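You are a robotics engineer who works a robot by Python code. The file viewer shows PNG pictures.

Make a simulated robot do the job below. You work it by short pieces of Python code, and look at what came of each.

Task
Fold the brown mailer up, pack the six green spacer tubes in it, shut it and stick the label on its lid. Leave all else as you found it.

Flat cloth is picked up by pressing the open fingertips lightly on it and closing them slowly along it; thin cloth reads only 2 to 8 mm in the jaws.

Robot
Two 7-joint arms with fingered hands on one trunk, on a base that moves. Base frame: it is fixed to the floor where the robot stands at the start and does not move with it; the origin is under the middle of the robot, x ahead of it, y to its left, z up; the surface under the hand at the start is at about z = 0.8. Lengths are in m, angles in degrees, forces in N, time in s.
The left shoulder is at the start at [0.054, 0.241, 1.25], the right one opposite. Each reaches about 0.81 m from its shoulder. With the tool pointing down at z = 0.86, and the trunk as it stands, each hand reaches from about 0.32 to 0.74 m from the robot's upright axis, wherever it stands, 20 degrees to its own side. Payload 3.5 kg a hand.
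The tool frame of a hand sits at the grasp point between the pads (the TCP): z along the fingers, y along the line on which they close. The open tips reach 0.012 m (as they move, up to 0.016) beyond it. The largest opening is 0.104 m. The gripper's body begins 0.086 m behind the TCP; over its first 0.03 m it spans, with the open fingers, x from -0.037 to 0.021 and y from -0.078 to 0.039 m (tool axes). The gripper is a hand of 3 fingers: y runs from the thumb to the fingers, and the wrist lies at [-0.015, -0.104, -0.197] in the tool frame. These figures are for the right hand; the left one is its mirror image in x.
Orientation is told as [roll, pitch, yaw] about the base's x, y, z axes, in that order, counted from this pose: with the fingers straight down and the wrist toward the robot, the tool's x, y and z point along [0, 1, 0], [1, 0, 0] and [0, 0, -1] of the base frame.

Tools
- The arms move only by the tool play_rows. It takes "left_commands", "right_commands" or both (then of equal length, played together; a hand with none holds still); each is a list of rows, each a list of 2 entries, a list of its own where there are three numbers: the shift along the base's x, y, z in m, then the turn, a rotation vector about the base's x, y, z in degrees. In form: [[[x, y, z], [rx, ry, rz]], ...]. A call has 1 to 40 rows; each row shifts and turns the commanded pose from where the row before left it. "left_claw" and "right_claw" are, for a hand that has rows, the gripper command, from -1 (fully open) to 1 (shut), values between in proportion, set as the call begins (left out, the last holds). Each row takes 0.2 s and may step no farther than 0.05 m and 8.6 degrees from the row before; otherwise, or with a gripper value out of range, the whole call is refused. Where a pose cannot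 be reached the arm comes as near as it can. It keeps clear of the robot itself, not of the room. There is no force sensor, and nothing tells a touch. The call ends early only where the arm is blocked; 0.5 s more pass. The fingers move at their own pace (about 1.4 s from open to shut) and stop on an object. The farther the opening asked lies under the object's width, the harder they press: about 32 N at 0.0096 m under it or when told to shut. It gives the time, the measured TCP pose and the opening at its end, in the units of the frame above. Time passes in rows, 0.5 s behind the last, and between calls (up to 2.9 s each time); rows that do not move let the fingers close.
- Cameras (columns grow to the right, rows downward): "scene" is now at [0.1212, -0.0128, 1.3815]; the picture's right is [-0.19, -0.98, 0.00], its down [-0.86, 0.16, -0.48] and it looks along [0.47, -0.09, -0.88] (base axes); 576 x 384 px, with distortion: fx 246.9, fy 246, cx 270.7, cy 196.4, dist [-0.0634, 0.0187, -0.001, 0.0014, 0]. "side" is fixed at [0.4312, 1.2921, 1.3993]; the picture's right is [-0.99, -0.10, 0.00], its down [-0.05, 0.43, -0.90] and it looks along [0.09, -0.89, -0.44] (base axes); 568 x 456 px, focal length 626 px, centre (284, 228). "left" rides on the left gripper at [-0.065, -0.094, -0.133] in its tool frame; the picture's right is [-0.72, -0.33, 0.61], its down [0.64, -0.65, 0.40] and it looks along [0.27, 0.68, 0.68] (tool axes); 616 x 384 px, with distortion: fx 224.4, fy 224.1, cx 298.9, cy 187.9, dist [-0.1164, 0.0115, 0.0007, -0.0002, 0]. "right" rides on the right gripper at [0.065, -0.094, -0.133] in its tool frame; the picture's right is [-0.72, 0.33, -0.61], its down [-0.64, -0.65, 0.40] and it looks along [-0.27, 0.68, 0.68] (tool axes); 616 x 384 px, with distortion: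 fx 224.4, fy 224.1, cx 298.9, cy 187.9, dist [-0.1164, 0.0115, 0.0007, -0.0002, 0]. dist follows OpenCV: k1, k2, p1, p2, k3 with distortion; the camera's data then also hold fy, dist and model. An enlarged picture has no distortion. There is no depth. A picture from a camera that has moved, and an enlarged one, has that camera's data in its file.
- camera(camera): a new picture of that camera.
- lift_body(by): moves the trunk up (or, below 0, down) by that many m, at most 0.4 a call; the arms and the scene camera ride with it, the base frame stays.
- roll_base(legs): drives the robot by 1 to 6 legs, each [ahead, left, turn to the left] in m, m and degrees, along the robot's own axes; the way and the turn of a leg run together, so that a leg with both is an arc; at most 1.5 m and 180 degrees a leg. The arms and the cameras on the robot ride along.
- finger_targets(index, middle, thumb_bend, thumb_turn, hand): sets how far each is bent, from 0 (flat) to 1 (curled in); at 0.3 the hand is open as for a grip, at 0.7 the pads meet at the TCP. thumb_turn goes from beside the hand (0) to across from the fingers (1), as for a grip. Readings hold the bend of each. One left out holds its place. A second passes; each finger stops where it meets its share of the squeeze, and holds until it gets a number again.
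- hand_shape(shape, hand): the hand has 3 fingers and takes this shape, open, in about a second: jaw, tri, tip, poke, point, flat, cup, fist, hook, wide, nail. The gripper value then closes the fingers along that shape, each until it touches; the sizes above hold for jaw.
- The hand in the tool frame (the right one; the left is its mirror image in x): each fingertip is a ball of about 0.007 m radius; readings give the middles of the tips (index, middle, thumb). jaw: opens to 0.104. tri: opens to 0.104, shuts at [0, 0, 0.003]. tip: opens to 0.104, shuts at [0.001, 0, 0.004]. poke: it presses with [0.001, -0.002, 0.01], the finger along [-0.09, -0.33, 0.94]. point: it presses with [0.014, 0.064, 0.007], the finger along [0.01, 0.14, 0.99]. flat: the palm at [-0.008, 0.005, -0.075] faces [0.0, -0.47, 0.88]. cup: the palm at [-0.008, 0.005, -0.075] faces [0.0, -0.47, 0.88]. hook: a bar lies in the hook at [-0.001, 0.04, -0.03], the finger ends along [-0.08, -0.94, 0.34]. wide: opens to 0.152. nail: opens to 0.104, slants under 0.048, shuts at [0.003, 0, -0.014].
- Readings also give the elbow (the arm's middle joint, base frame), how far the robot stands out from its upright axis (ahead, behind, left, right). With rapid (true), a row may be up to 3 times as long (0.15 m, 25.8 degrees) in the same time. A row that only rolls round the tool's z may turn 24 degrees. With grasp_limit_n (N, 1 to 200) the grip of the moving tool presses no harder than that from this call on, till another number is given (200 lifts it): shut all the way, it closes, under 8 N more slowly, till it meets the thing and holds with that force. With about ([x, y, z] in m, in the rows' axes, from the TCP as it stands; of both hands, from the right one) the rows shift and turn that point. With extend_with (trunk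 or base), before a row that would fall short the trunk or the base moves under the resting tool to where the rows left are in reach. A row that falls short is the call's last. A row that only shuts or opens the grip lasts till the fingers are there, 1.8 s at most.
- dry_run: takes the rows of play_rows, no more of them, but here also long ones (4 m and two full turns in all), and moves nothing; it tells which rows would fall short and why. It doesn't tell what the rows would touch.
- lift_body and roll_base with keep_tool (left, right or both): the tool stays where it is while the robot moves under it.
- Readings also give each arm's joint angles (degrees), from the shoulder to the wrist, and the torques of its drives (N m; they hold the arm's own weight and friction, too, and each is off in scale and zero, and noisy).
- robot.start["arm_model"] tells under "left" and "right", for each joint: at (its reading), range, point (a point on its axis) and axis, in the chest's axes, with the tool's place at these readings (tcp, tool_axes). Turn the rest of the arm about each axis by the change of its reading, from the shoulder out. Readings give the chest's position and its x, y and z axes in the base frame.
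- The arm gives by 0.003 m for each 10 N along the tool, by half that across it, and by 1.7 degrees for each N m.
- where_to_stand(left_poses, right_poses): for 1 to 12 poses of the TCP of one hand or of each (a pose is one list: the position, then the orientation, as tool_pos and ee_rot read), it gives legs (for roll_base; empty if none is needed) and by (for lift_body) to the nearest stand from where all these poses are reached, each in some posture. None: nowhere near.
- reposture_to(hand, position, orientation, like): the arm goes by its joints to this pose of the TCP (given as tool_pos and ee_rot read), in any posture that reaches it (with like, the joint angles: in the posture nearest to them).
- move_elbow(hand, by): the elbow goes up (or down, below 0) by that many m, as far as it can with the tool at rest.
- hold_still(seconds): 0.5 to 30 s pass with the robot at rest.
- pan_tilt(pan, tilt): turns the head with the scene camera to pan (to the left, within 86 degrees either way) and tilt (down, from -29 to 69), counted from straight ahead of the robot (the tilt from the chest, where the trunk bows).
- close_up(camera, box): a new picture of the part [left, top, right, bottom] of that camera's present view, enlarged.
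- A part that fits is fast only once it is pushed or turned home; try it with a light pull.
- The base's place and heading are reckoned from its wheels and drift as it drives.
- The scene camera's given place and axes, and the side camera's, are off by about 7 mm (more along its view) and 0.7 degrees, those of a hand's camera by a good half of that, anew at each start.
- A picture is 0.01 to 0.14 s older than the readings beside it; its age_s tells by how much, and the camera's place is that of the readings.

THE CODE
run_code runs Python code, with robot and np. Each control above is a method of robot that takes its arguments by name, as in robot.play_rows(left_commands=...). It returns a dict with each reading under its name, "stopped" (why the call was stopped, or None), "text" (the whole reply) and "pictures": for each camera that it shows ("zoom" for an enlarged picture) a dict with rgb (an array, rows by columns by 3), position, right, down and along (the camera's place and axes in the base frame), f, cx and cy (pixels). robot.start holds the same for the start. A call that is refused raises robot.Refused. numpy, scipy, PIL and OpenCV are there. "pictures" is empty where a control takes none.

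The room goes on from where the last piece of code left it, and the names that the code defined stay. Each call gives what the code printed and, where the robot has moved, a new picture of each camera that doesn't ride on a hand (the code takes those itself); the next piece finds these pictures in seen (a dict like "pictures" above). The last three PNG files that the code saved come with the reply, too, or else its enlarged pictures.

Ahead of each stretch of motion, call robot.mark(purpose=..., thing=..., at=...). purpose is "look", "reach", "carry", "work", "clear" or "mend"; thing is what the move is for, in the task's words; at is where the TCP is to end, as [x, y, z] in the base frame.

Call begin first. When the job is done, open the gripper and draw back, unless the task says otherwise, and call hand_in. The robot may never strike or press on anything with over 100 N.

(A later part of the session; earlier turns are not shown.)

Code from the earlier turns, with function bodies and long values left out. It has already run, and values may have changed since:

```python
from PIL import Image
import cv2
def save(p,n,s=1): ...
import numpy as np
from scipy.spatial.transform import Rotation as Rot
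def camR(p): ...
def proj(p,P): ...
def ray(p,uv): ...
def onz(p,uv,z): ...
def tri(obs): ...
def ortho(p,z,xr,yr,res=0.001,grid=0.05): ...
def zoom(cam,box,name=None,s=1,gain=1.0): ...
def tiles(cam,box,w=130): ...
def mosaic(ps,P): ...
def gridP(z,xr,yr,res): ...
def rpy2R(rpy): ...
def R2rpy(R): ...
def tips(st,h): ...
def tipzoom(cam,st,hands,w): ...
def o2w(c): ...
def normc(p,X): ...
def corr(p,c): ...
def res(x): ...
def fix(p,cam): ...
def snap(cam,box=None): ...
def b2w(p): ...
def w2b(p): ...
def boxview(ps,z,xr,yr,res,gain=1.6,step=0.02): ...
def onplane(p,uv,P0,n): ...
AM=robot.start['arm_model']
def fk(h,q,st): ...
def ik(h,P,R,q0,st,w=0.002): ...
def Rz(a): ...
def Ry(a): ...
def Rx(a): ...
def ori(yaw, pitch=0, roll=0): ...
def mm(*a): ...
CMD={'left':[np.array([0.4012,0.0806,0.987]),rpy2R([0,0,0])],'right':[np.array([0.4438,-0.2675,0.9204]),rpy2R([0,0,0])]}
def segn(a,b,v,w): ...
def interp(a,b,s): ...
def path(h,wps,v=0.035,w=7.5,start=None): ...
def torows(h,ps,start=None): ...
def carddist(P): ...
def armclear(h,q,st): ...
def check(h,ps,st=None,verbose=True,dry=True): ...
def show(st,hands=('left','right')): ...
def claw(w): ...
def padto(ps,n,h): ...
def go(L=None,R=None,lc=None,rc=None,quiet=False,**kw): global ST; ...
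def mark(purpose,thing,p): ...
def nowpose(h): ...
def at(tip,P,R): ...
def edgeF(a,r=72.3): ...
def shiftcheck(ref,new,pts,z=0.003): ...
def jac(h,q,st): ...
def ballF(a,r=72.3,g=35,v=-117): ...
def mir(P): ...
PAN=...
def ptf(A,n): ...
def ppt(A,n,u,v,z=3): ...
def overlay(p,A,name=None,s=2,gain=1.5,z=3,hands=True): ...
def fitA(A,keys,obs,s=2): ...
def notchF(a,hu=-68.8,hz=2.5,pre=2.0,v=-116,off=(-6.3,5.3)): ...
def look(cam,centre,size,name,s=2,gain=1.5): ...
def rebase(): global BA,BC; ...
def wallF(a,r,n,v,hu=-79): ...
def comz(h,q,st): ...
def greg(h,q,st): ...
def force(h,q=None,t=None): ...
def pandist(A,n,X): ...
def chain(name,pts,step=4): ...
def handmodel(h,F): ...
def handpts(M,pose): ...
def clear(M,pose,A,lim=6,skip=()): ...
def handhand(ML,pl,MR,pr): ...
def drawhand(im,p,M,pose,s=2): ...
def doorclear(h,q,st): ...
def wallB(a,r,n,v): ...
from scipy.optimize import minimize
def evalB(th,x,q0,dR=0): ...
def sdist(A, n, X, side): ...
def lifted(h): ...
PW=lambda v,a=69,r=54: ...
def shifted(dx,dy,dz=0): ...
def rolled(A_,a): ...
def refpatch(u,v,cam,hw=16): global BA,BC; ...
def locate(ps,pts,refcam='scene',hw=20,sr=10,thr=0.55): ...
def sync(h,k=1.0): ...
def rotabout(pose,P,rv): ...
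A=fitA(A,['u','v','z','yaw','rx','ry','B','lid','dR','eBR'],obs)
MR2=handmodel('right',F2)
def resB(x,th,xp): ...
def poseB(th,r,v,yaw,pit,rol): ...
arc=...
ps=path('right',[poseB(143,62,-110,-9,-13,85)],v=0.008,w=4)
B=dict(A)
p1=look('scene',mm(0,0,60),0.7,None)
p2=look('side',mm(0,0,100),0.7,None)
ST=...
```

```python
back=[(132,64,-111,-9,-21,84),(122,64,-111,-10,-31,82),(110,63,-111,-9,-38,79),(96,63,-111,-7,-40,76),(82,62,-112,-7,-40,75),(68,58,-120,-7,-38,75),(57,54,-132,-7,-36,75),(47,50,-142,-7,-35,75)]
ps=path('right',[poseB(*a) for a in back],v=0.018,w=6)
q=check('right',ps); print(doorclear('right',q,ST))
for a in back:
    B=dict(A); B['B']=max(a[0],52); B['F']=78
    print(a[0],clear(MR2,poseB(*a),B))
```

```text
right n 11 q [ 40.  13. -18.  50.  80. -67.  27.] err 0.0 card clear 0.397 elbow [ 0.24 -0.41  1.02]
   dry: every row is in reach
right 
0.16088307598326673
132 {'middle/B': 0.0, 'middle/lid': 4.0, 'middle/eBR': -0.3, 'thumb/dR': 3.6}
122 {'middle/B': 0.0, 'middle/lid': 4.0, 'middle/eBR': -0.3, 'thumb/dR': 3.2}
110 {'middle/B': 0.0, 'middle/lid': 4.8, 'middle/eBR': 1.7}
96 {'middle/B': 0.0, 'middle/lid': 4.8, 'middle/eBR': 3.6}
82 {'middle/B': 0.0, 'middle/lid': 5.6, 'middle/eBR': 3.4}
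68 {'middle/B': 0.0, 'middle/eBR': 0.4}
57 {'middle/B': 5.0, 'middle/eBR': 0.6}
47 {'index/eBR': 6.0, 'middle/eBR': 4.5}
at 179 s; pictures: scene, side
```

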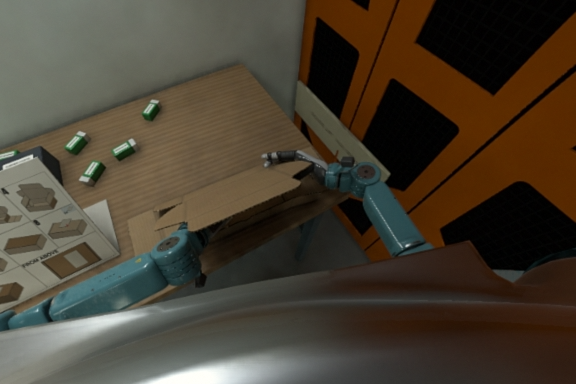

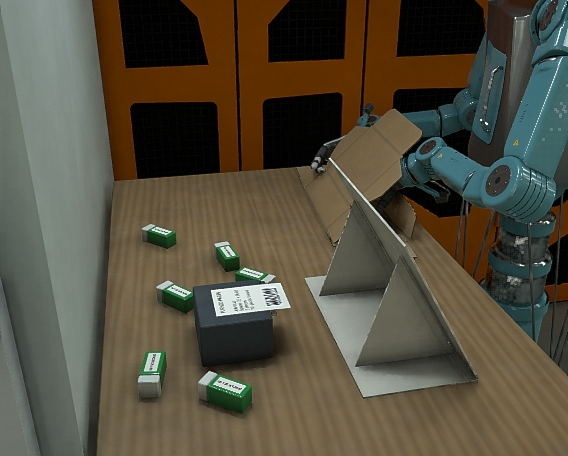

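```python
mark('reach','back right ear of the mailer',ps[-1][0])
go(R=ps)
print(force('right'),force('left'))
B=dict(A); B['B']=56; B['F']=78
p1=look('scene',mm(60,0,60),0.7,None); overlay(p1,B,'a.png')
p2=look('side',mm(100,0,100),0.7,None); overlay(p2,B,'b.png')
```

```text
right tcp(box) [  88.6 -139.    66. ] dev [-1.9  0.9 -0.9] rotdev [ 0.1 -0.3 -0.1] w 0.1043 fingers [0.29, 0.51, 0.33, 0.97]
    tips(box) [[141.3, -142.4, 36.6], [109.2, -142.5, 38.1], [40.4, -130.4, 99.4]] q [39.4, 13.2, -18.5, 50.8, 81.0, -65.9, 27.3]
[-3.1  1.2  0.6] [  1.4  -0.8 -17.1]
at 186 s; pictures: scene, side, a.png, b.png
```

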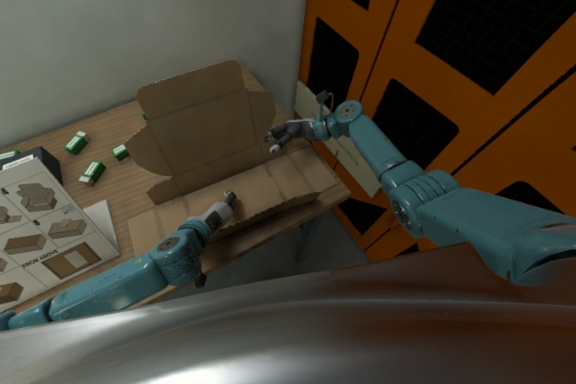

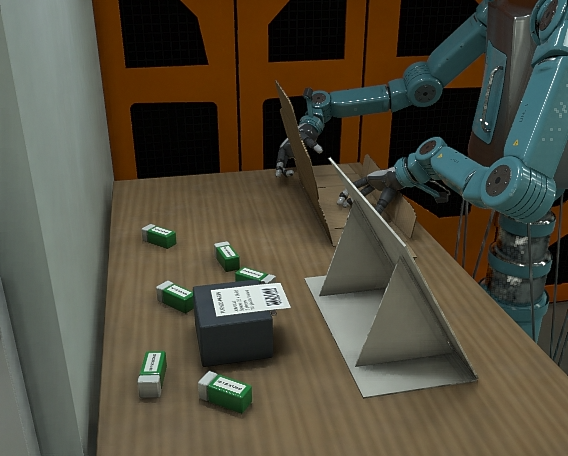

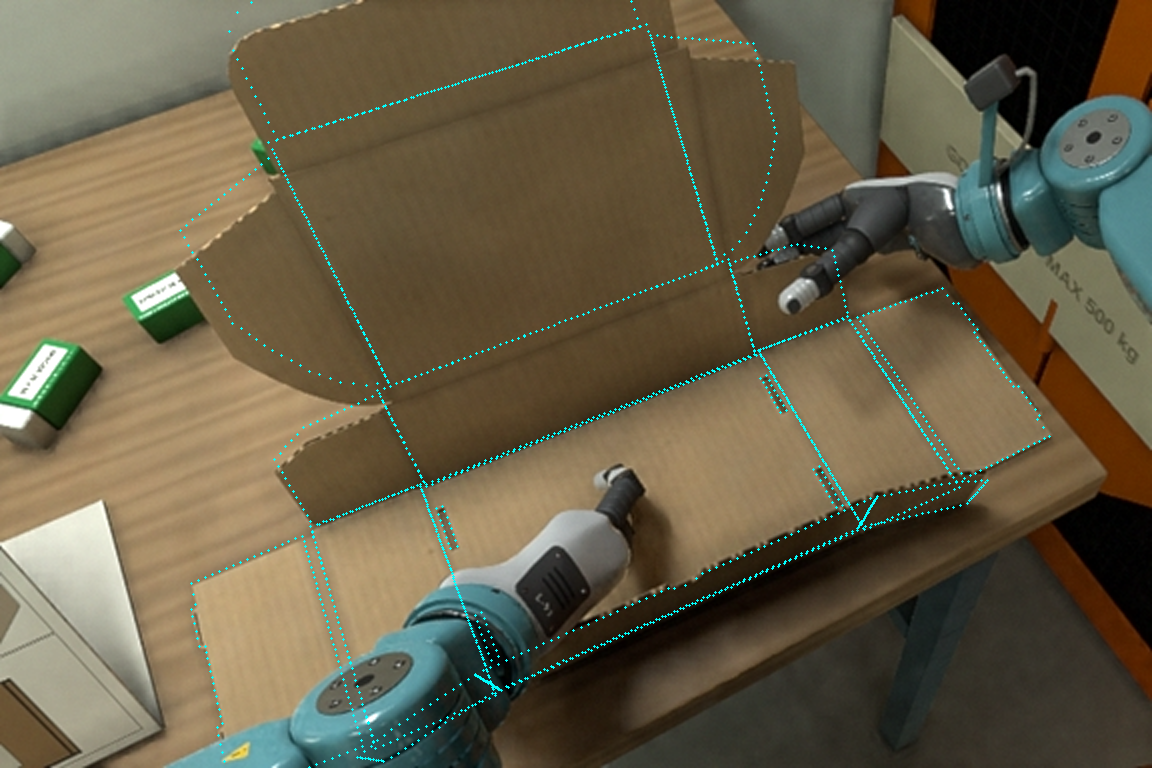

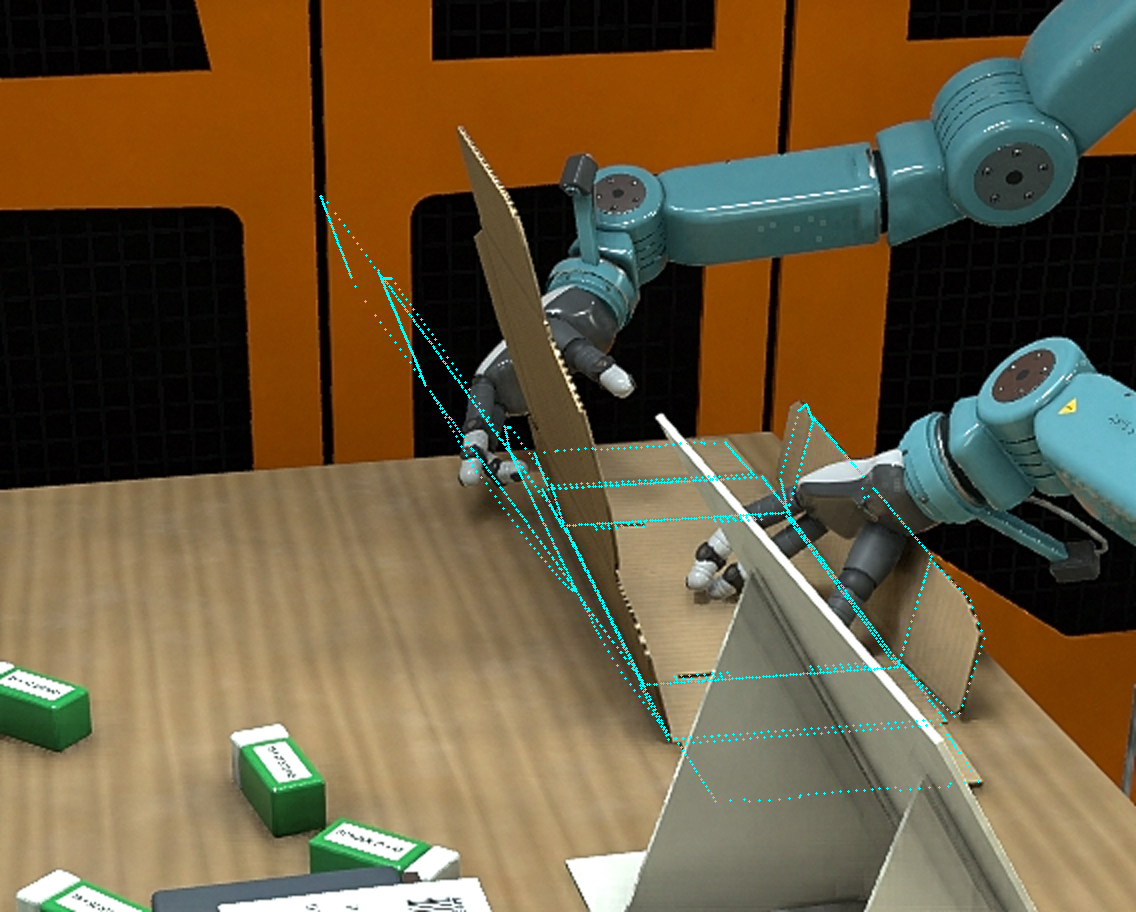

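```python
def lidangle(name=None,rng=(55,100)):
    p=look('side',mm(130,0,250),0.25,name); return p
T=[]
for i in range(4):
    p=look('side',mm(140,0,250),0.30,None); T.append((ST['t'],p))
    if i<3: ST=robot.hold_still(seconds=[3,6,12][i])
ims=[]
for t,p in T:
    B=dict(A); B['B']=74
    ims.append(cv2.resize(overlay(p,B),None,fx=.6,fy=.6,interpolation=cv2.INTER_AREA))
Image.fromarray(np.vstack([np.hstack(ims[:2]),np.hstack(ims[2:])])).save('a.png'); print([t for t,_ in T])
```

```text
[182.5, 191.6, 198.9, 212.3]
at 214 s; pictures: scene, side, a.png
```

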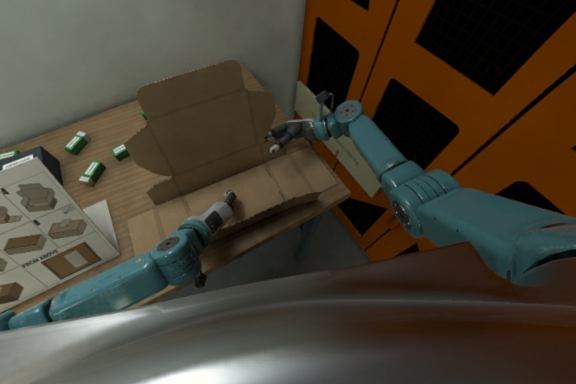

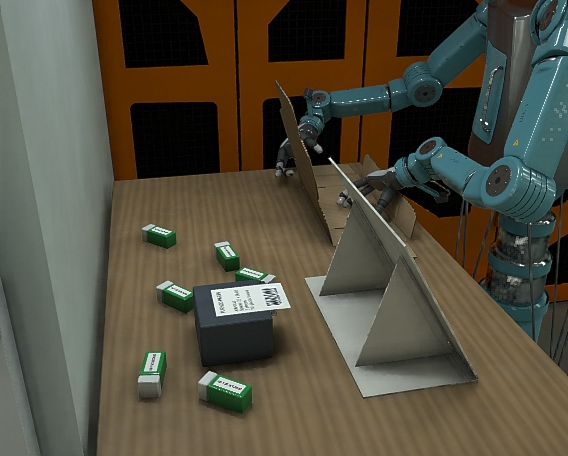

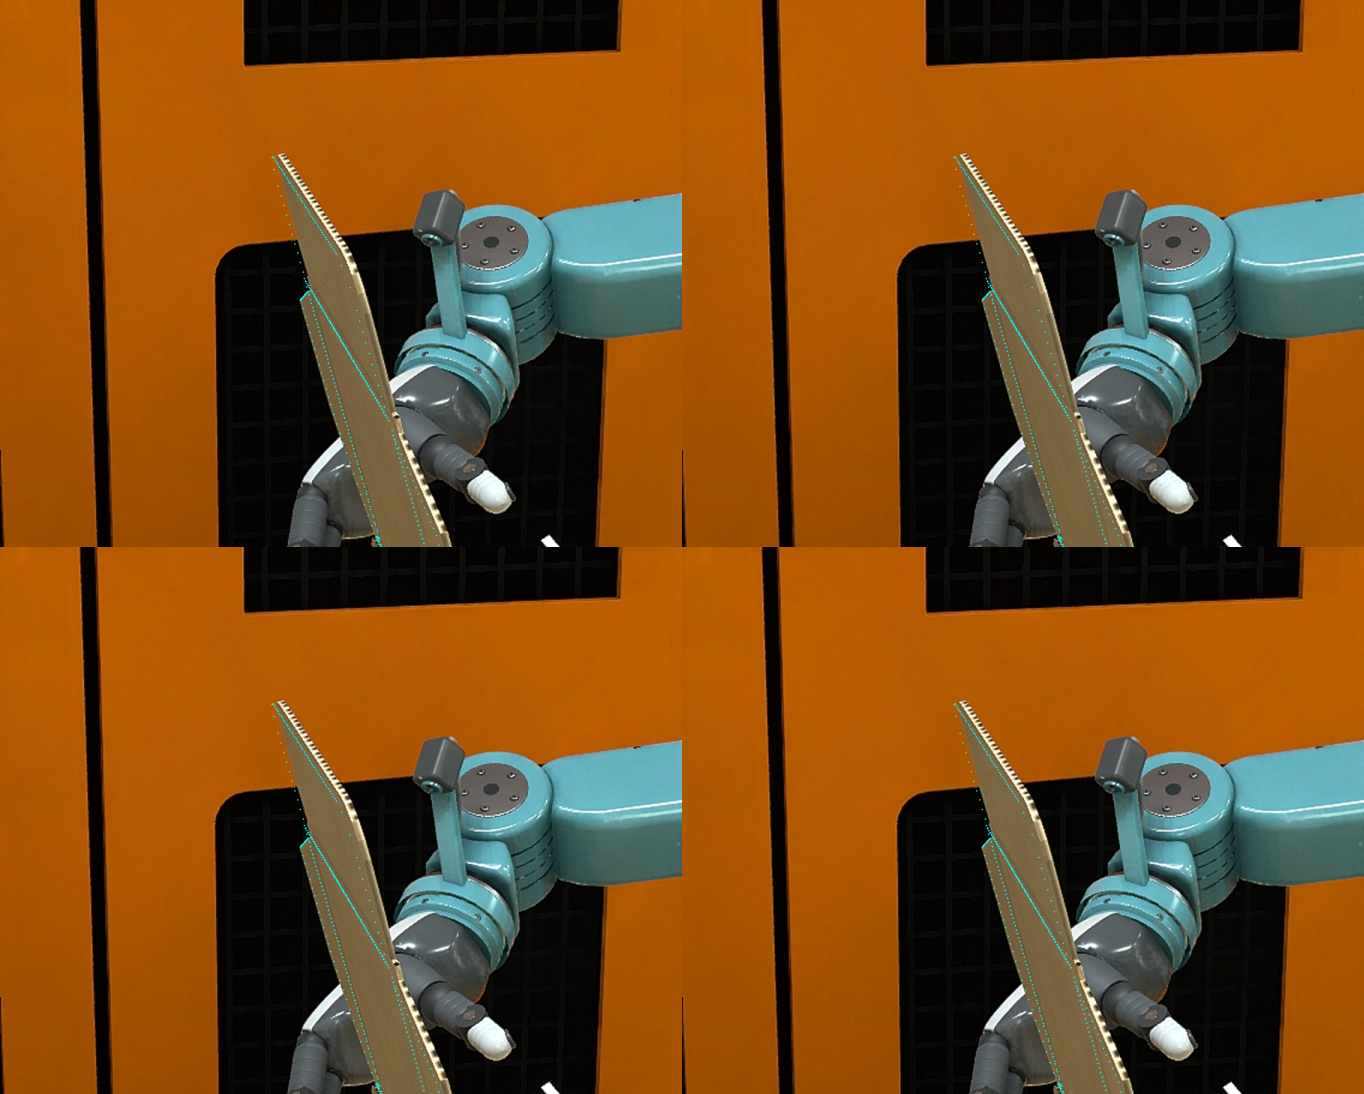

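```python
B=dict(A); B['B']=74.5; B['F']=79
pr=snap('right'); im=overlay(pr,B); Image.fromarray(im).save('a.png')
pl=snap('left'); im=overlay(pl,B); Image.fromarray(im).save('b.png')
p=look('side',mm(100,-140,40),0.2,'c.png')
print(force('right'),force('left'),(w2b(tips(ST,'right'))*1000).round(1),ST['right_bend'])
```

```text
[-2.9  0.5 -0.1] [  1.1   0.4 -15.5] [[ 142.9 -141.1   36. ]
 [ 109.2 -142.2   38.2]
 [  40.4 -130.1   99.5]] [0.28, 0.51, 0.34, 0.97]
at 219 s; pictures: a.png, b.png, c.png
```

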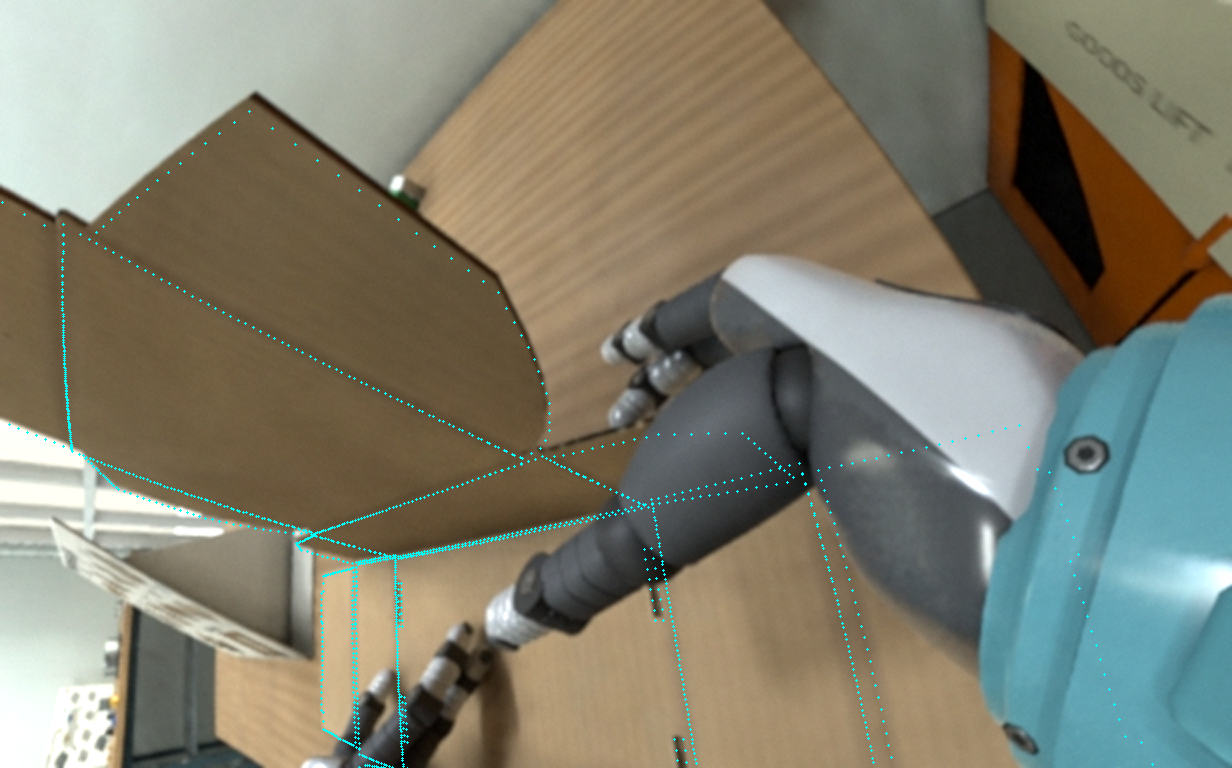

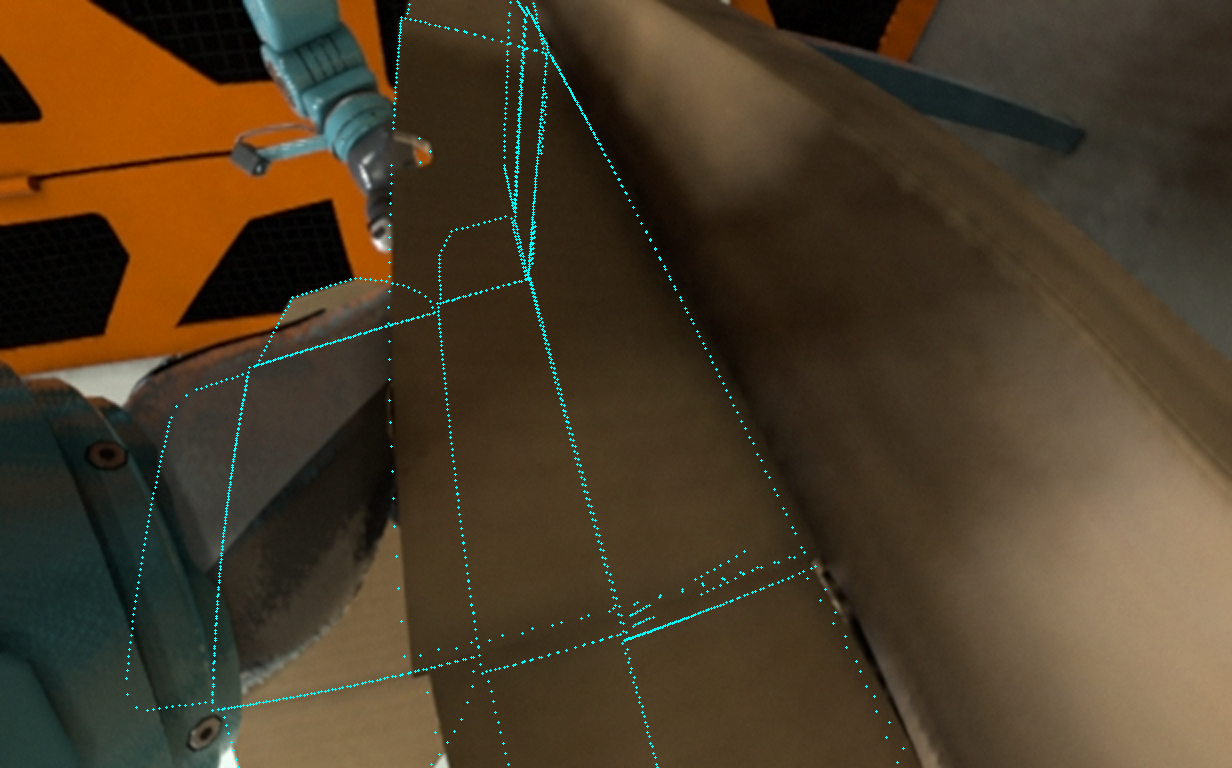

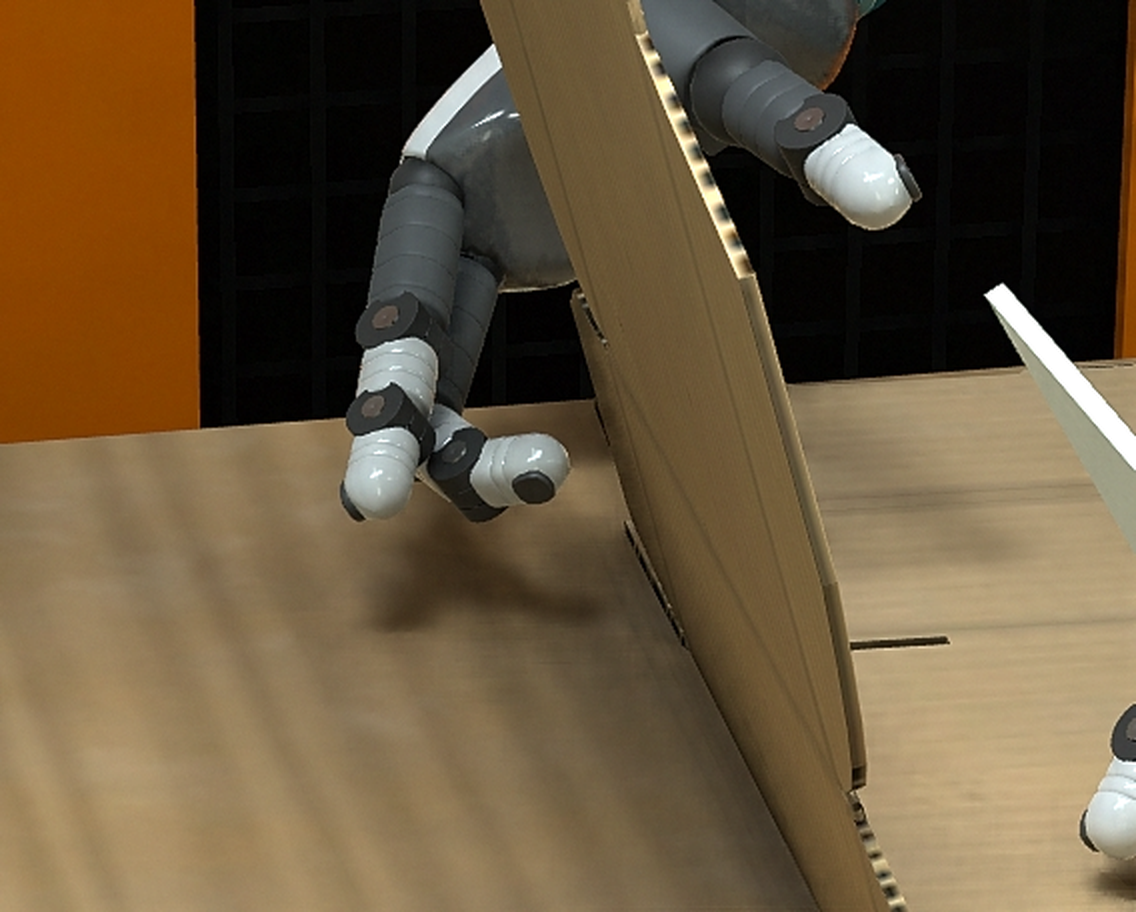

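```python
A.update(B=74.5,F=79,eBR=-2)
pin=(mm(wallB(74.5,47,0,-139)),ori(-3,-18,76))
for w in ('open',0.05,0.004): print(w,clear(handmodel('right',w),pin,A,lim=8))
psR=path('right',[pin],v=0.012,w=5)
q=check('right',psR); print(doorclear('right',q,ST))
dv=mm(0,-46,0)-mm(0,0,0)
psR2=path('right',[(pin[0]+dv,pin[1])],v=0.012,start=pin)
q=check('right',psR+psR2); print(doorclear('right',q,ST))
up=(CMD['left'][0]+[0,0,0.016],CMD['left'][1])
psL=path('left',[up,(up[0]+dv,up[1]),(CMD['left'][0]+dv,up[1])],v=0.012)
check('left',psL)
print((w2b(np.array([[0.396,-0.388,.8],[1.034,-0.178,.8],[0.092,0.524,.8]]))*1000).round())
```

```text
open {}
0.05 {}
0.004 {'index/B': 7.3, 'thumb/B': 7.5, 'index/eBR': 0.5, 'thumb/eBR': 0.6, 'middle/eBR': -0.5}
right n 4 q [ 41.   9. -12.  37.  89. -64.  -4.] err 0.0 card clear 0.426 elbow [ 0.25 -0.39  1.03]
   dry: every row is in reach
right 
0.15727304605182663
right n 8 q [ 54.  10.  -4.  11.  87. -70. -19.] err 0.7 card clear 0.426 elbow [ 0.29 -0.4   1.07]
   dry: every row is in reach
right 
0.1119115319816481
left n 8 q [ 25.  25. -73. 107. -21. -60.  10.] err 0.0 card clear 0.159 elbow [0.16 0.24 0.99]
   dry: every row is in reach
left 
[[-110. -289.    0.]
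 [ 561. -254.    0.]
 [-163.  671.    0.]]
at 224 s; pictures: scene, side
```

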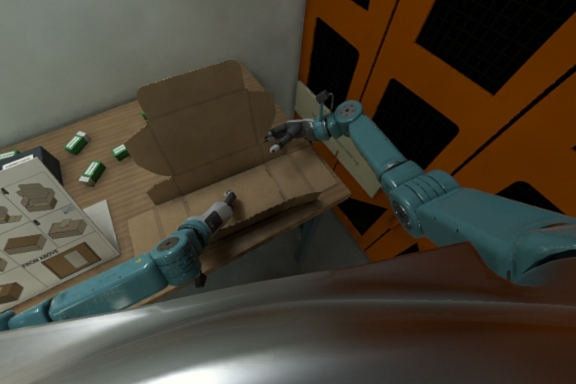

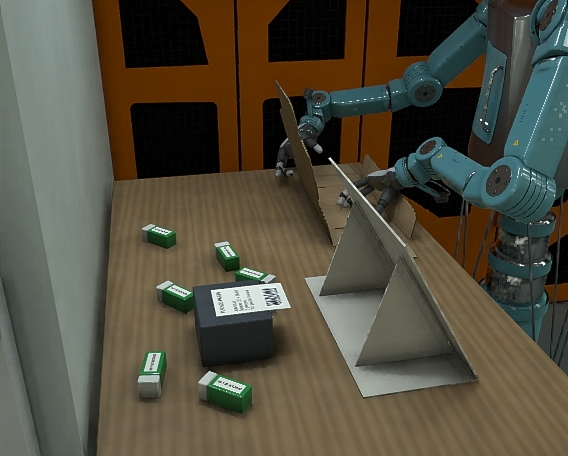

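```python
def qof(h,pose,q0=None):
    q0=np.array(ST[h+'_joint angles']) if q0 is None else q0
    return ik(h,pose[0],pose[1],q0,ST)
for o in [(-3,-18,76),(-10,-20,65),(-12,-22,55),(-20,-25,60),(-5,-25,50)]:
    pin=(mm(wallB(74.5,47,0,-139)),ori(*o)); q,e=qof('right',(pin[0]+dv,pin[1]))
    print(o,q.round(),round(e,1),clear(handmodel('right',0.004),pin,A,lim=7),clear(handmodel('right','open'),pin,A,lim=7))
def earP(A,n,s,h,off):
    # point at distance s from the ear's hinge, h up the wall, off beyond its outer face
    su=1 if n[1]=='B' else -1; sv=1 if n[2]=='L' else -1
    return ppt(A,n,su*(79+h),sv*(122.3+s),-off)
def optpose(h,M,tip,P,A,o0,q0,wo=0.02,margin=3,skip=(),other=None,shift=np.zeros(3),tipskip=None,wq=1.0,extra=None):
    tipd=np.linalg.norm(M[1]-np.asarray(tip)*1000,axis=1); far=tipd>9
    lo,hi=np.array(AM[h]['range']).T
    def cost(o,ret=False):
        pose=at(tip,mm(P),ori(*o)); X=handpts(M,pose); c=0
        for n in PAN:
            if n in skip: continue
            d=pandist(A,n,X)-M[2]; m=np.where(far,margin,-1.0 if (tipskip is None or n in tipskip) else margin)
            c+=(np.maximum(m-d,0)**2).sum()*0.3
        W=b2w(X/1000)+shift; ont=tabledist(W)*1000-M[2]; c+=(np.maximum(margin-ont,0)**2).sum()*0.3
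        if other is not None: c+=max(0,12-handhand(other[0],other[1],M,pose))**2
        q,e=ik(h,pose[0]+shift,pose[1],q0,ST); c+=e**2+wq*(max(0,38-q[3])**2*0.05+max(0,abs(q[5])-85)**2*0.05+(np.maximum(0,12-np.minimum(q-lo,hi-q))**2).sum()*0.05)
        dr=np.degrees((Rot.from_matrix(ori(*o)@ori(*o0).T)).magnitude()); c+=wo*dr**2
        if extra: c+=extra(pose,q)
        return (pose,q,e,c) if ret else c
    r=minimize(cost,o0,method='Nelder-Mead',options=dict(xatol=.7,fatol=.05,initial_simplex=np.array([o0]+[np.array(o0)+12*e for e in np.eye(3)]),maxfev=150))
    return (r.x,)+cost(r.x,True)
TC=np.array([0.396,-0.388]); TU=np.array([0.638,0.210]); TU/=np.linalg.norm(TU); TV=np.array([-TU[1],TU[0]])
def tabledist(W):
    W=np.atleast_2d(W); a=(W[:,:2]-TC)@TU; b=(W[:,:2]-TC)@TV
    d=np.c_[-a,-b,W[:,2]-0.8,0.76-W[:,2]]
    return np.where(d.max(1)>0,np.linalg.norm(np.maximum(d,0),axis=1),d.max(1))
```

```text
(-3, -18, 76) [ 54.  10.  -4.  11.  87. -70. -19.] 0.7 {'index/eBR': 0.5, 'thumb/eBR': 0.6, 'middle/eBR': -0.5} {}
(-10, -20, 65) [ 39.  16. -16.  50.  81. -61.   9.] 0.0 {'thumb/B': 6.5, 'index/eBR': 1.2, 'thumb/eBR': 0.2, 'middle/eBR': -1.3} {}
(-12, -22, 55) [ 40.  18. -23.  56.  72. -61.  19.] 0.0 {'thumb/B': 6.4, 'index/eBR': 1.4, 'thumb/eBR': 0.1, 'middle/eBR': -2.3} {}
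(-20, -25, 60) [ 34.  18. -19.  63.  70. -56.  31.] 0.0 {'thumb/B': 4.9, 'index/eBR': 2.0, 'thumb/eBR': -0.7, 'middle/eBR': -3.1} {'middle/table': 4.6}
(-5, -25, 50) [ 49.  16. -27.  45.  72. -68.  12.] 0.0 {'index/B': 6.4, 'index/eBR': 0.9, 'thumb/eBR': 0.7, 'middle/eBR': -2.5} {'middle/table': 5.1}
at 224 s; pictures: none, as the robot has not moved
```

```python
pin=(mm(wallB(74.5,47,0,-139)),ori(-8,-19,65))
psR=path('right',[pin],v=0.010,w=4)
mark('reach','back right ear of the mailer',pin[0])
go(R=psR,rc=-0.3,grasp_limit_n=12)
go(R=[pin],rc=1.0)
print(force('right'),force('left'))
p=look('side',mm(100,-140,40),0.25,'c.png')
```

```text
right tcp(box) [  90.8 -140.    47.2] dev [-0.8 -1.   0.4] rotdev [ 0.1 -0.1 -0.1] w 0.0696 jaw [0.43, 0.44, 0.44, 0.99]
    tips(box) [[131.5, -139.8, 37.4], [125.4, -146.7, 22.9], [52.4, -131.3, 59.8]] q [36.3, 12.9, -18.4, 54.4, 78.9, -58.5, 11.5]
right tcp(box) [  91.6 -140.3   45.7] dev [ 0.1 -1.3 -1.1] rotdev [ 0.1  0.  -0. ] w 0.0003 jaw [0.71, 0.7, 0.69, 1.0]
    tips(box) [[96.3, -135.1, 47.8], [92.1, -141.1, 32.7], [81.8, -136.8, 48.1]] q [36.4, 12.8, -18.4, 54.2, 78.9, -58.5, 11.4]
[-2.6  0.2 -0.1] [  0.7   1.  -15.6]
at 231 s; pictures: scene, side, c.png
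```

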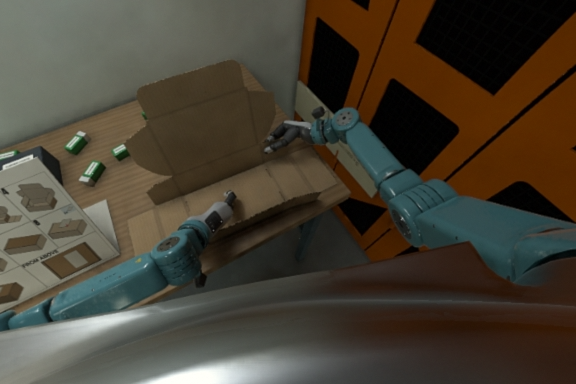

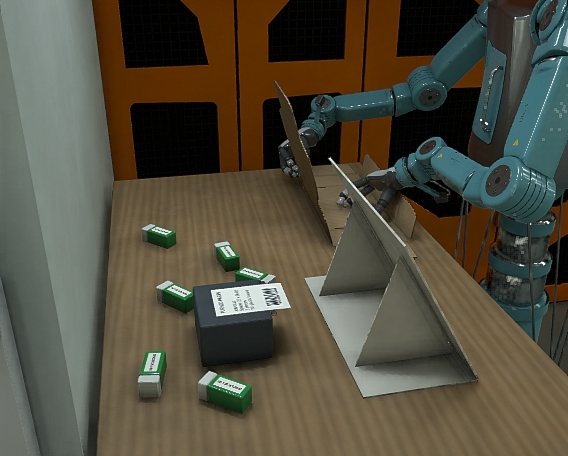

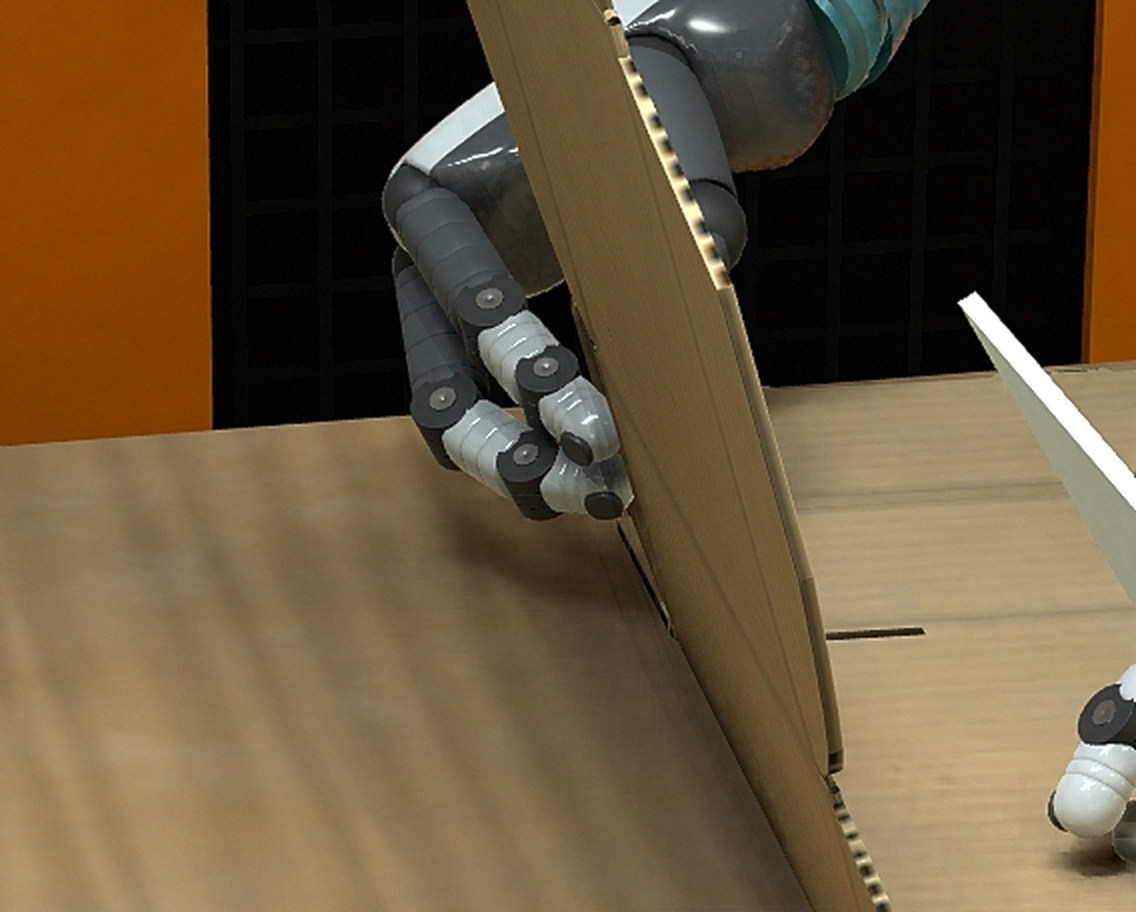

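```python
Lpress=[CMD['left'][0].copy(),CMD['left'][1].copy()]
up=(Lpress[0]+[0,0,0.022],Lpress[1])
psL=path('left',[up],v=0.008); n0=len(psL)
psL+=path('left',[(up[0]+dv,up[1])],v=0.010,start=up)
psR=[pin]*n0+path('right',[(pin[0]+dv,pin[1])],v=0.010)
check('left',psL); check('right',psR)
mark('carry','brown mailer',psR[-1][0])
go(L=psL,R=psR)
A['v']=-46
p1=look('scene',mm(20,-40,30),0.7,None); overlay(p1,A,'a.png')
p2=look('side',mm(0,0,60),0.5,None); overlay(p2,A,'b.png')
pl=snap('left'); Image.fromarray(overlay(pl,A)).save('c.png')
```

```text
left n 8 q [ 27.  26. -72. 112. -18. -63.   8.] err 0.0 card clear 0.159 elbow [0.16 0.24 0.99]
   dry: every row is in reach
left 
right n 8 q [ 40.  15. -16.  46.  82. -62.   5.] err 0.0 card clear 0.423 elbow [ 0.24 -0.42  1.03]
   dry: every row is in reach
right 
left tcp(box) [-4.4 26.6 22.2] dev [1.7 1.2 0.2] rotdev [-0.1  0.  -0.1] w 0.1032 jaw [0.32, 0.3, 0.3, 0.97]
    tips(box) [[6.5, -27.0, 15.5], [19.5, -27.7, 26.5], [-17.5, 84.5, 20.5]] q [26.1, 26.0, -71.5, 111.7, -18.3, -63.2, 7.3]
right tcp(box) [  93.6 -184.7   46.9] dev [2.  0.3 0.1] rotdev [ 0.1  0.  -0.1] w 0.0003 jaw [0.71, 0.71, 0.68, 1.0]
    tips(box) [[98.3, -179.5, 49.0], [94.2, -184.6, 35.0], [83.8, -181.2, 49.3]] q [40.5, 14.9, -15.7, 45.5, 82.4, -62.4, 4.4]
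at 237 s; pictures: scene, side, a.png, b.png, c.png
```

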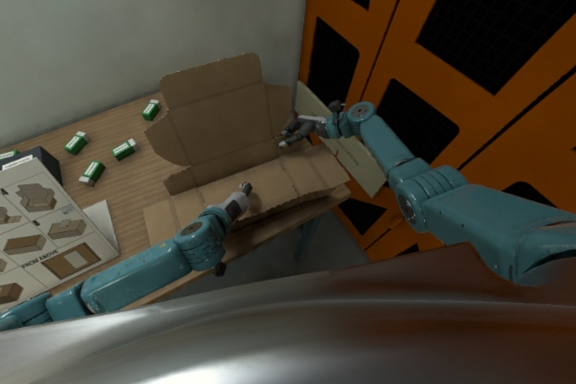

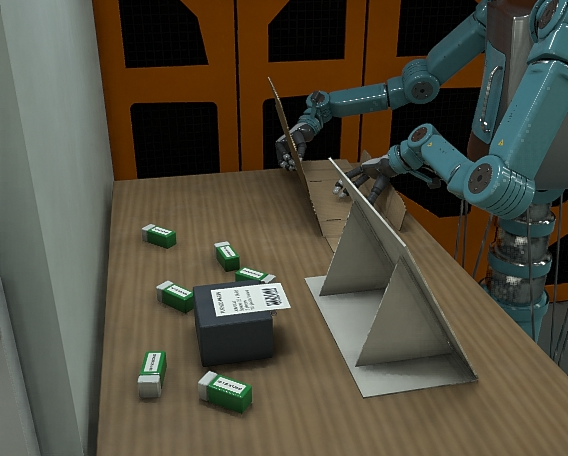

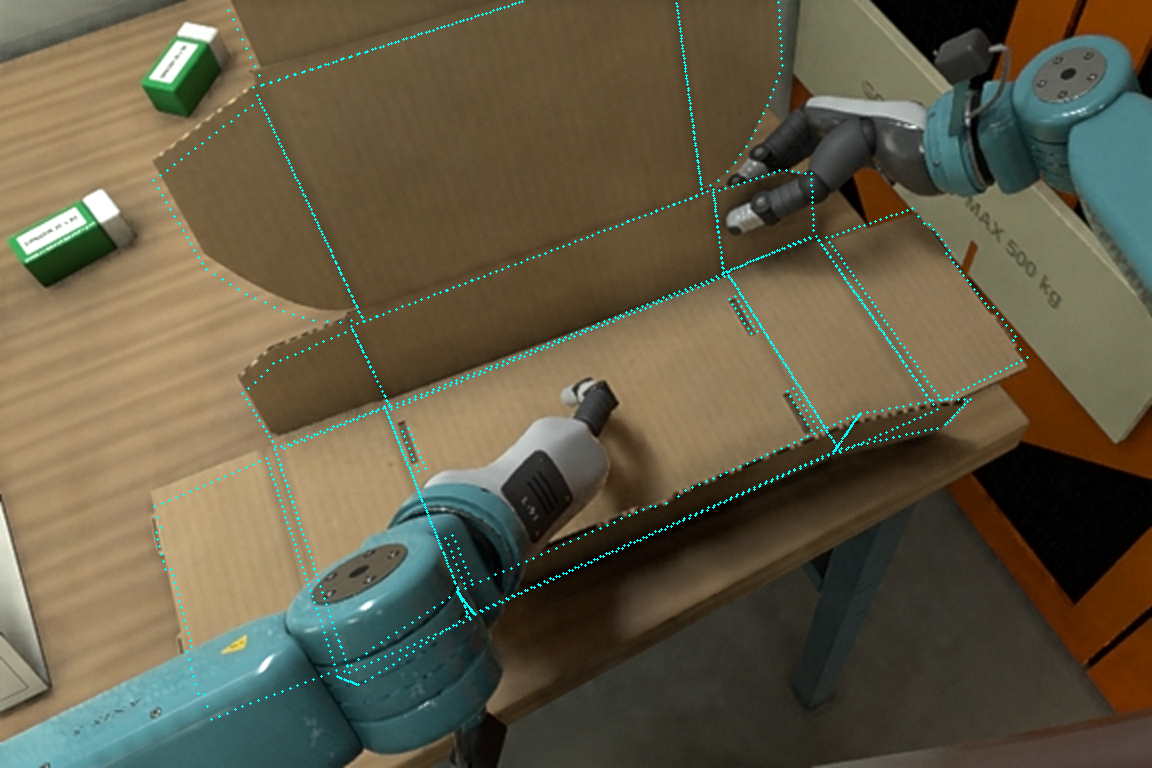

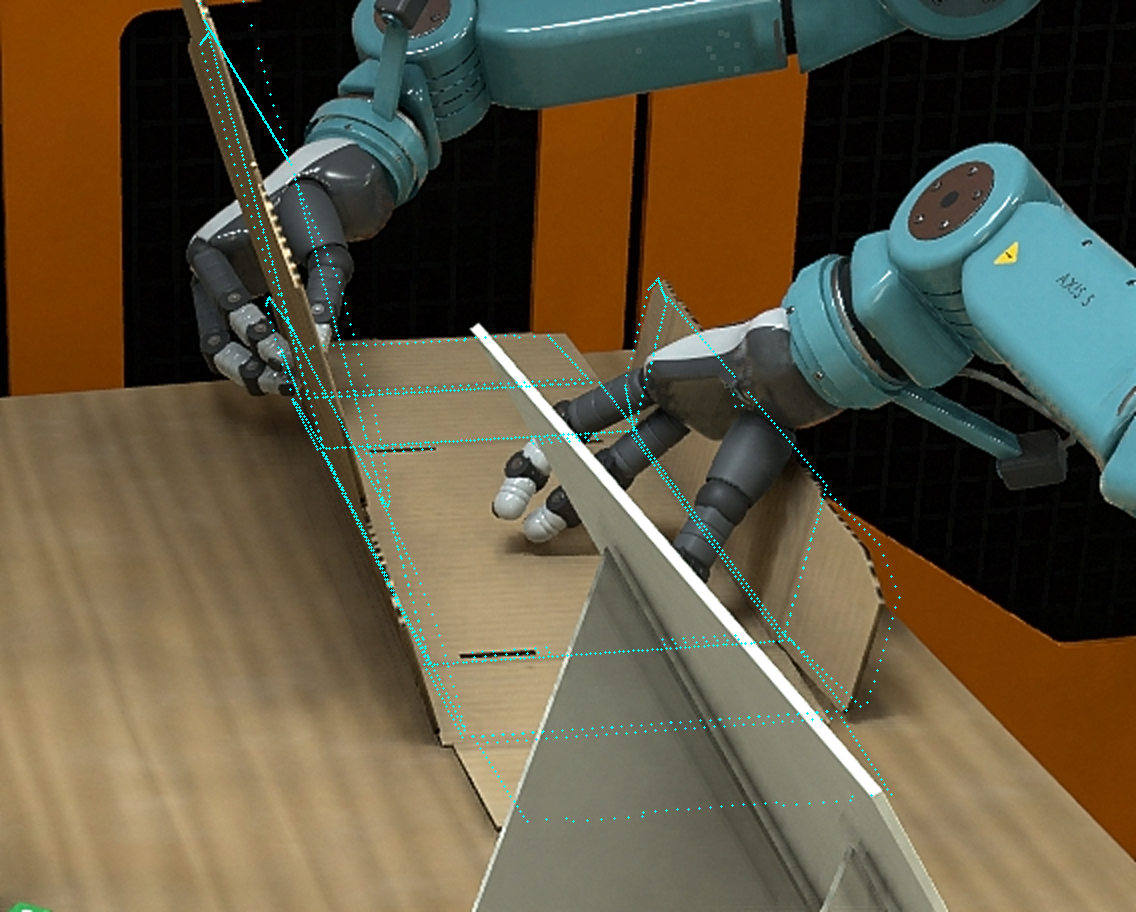

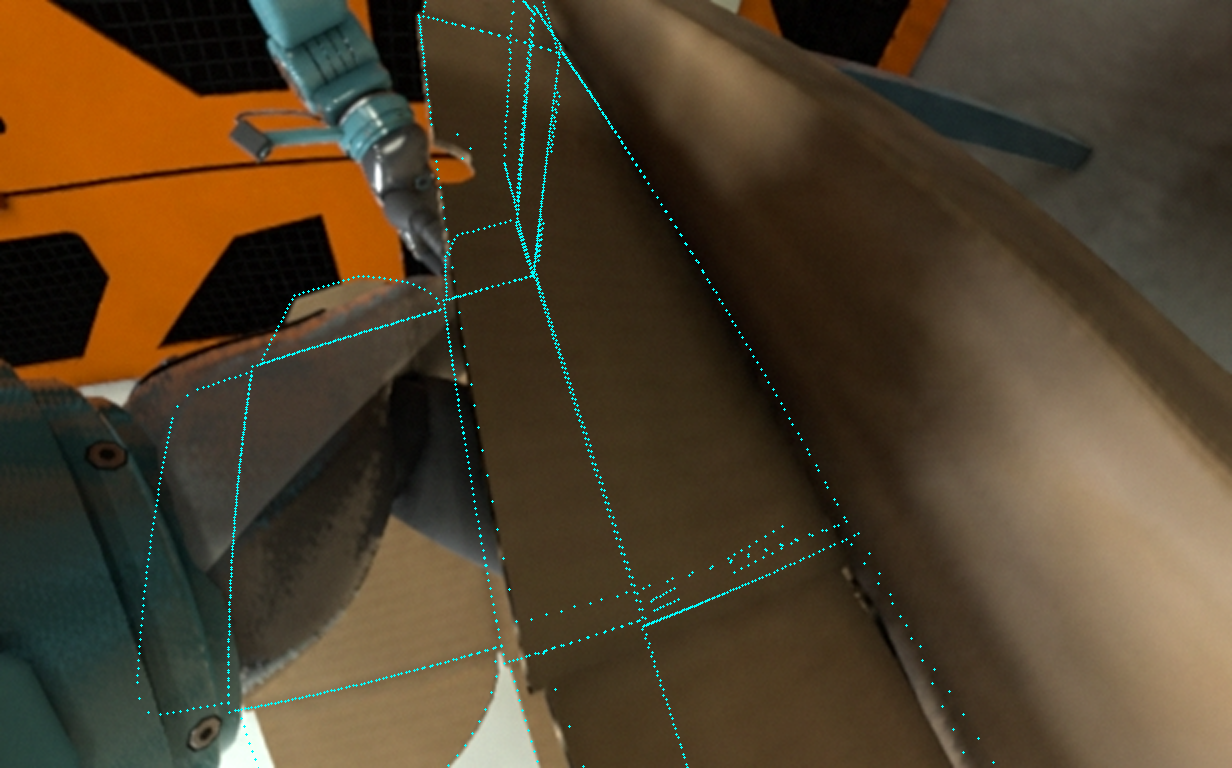

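```python
rebase()
ts=[look('scene',mm(u,v,0),0.3,None) for u,v in [(0,-200),(30,-100),(40,150),(20,250)]]
t,y=locate(ts,[(42,-119),(-42,-119),(42,119),(76,275),(76,-270),(-76,-270),(80,198)],sr=14)
```

```text
box at [ 0.4382 -0.1249] 15.299999999999999
(42, -119) (-2.0, 1.25) 0.93; (-42, -119) (-1.5, 4.25) 0.83; (42, 119) (6.25, 1.0) 0.93; (76, 275) (-0.75, -7.0) 0.23; (76, -270) (-6.25, 4.5) 0.3; (-76, -270) (-7.0, 11.5) 0.47; (80, 198) (9.5, 3.75) 0.3; 
 -> [2.3 2.6] -1.95
at 237 s; pictures: 462_zoom.png, 464_zoom.png, 466_zoom.png
```

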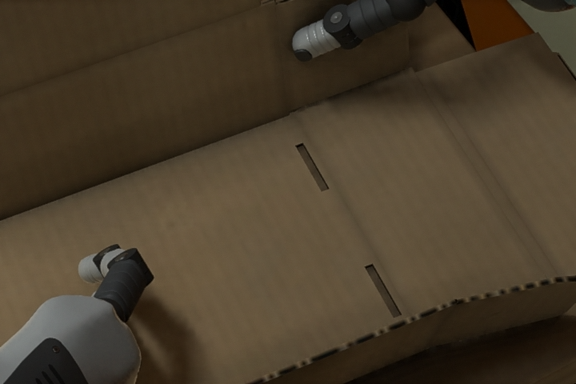

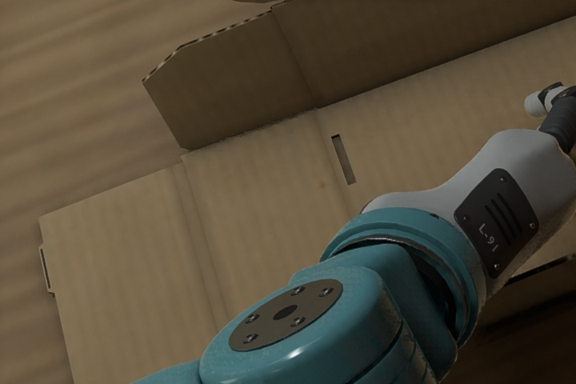

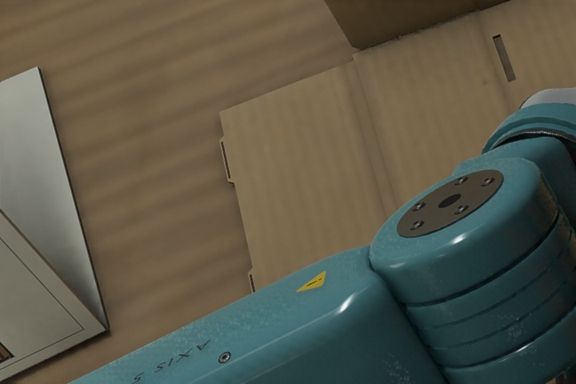

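```python
A.update(u=2.3,v=2.6,yaw=-1.95); rebase()
A.update(F=76,eFL=-6,eFR=-8)
Image.fromarray(overlay(pl,A)).save('c.png')
p1=look('scene',mm(-30,-100,30),0.4,None); overlay(p1,A,'a.png')
p2=look('side',mm(-60,50,40),0.3,None); overlay(p2,A,'b.png')
```

```text
box at [ 0.4398 -0.1218] 13.35
at 237 s; pictures: c.png, a.png, b.png
```

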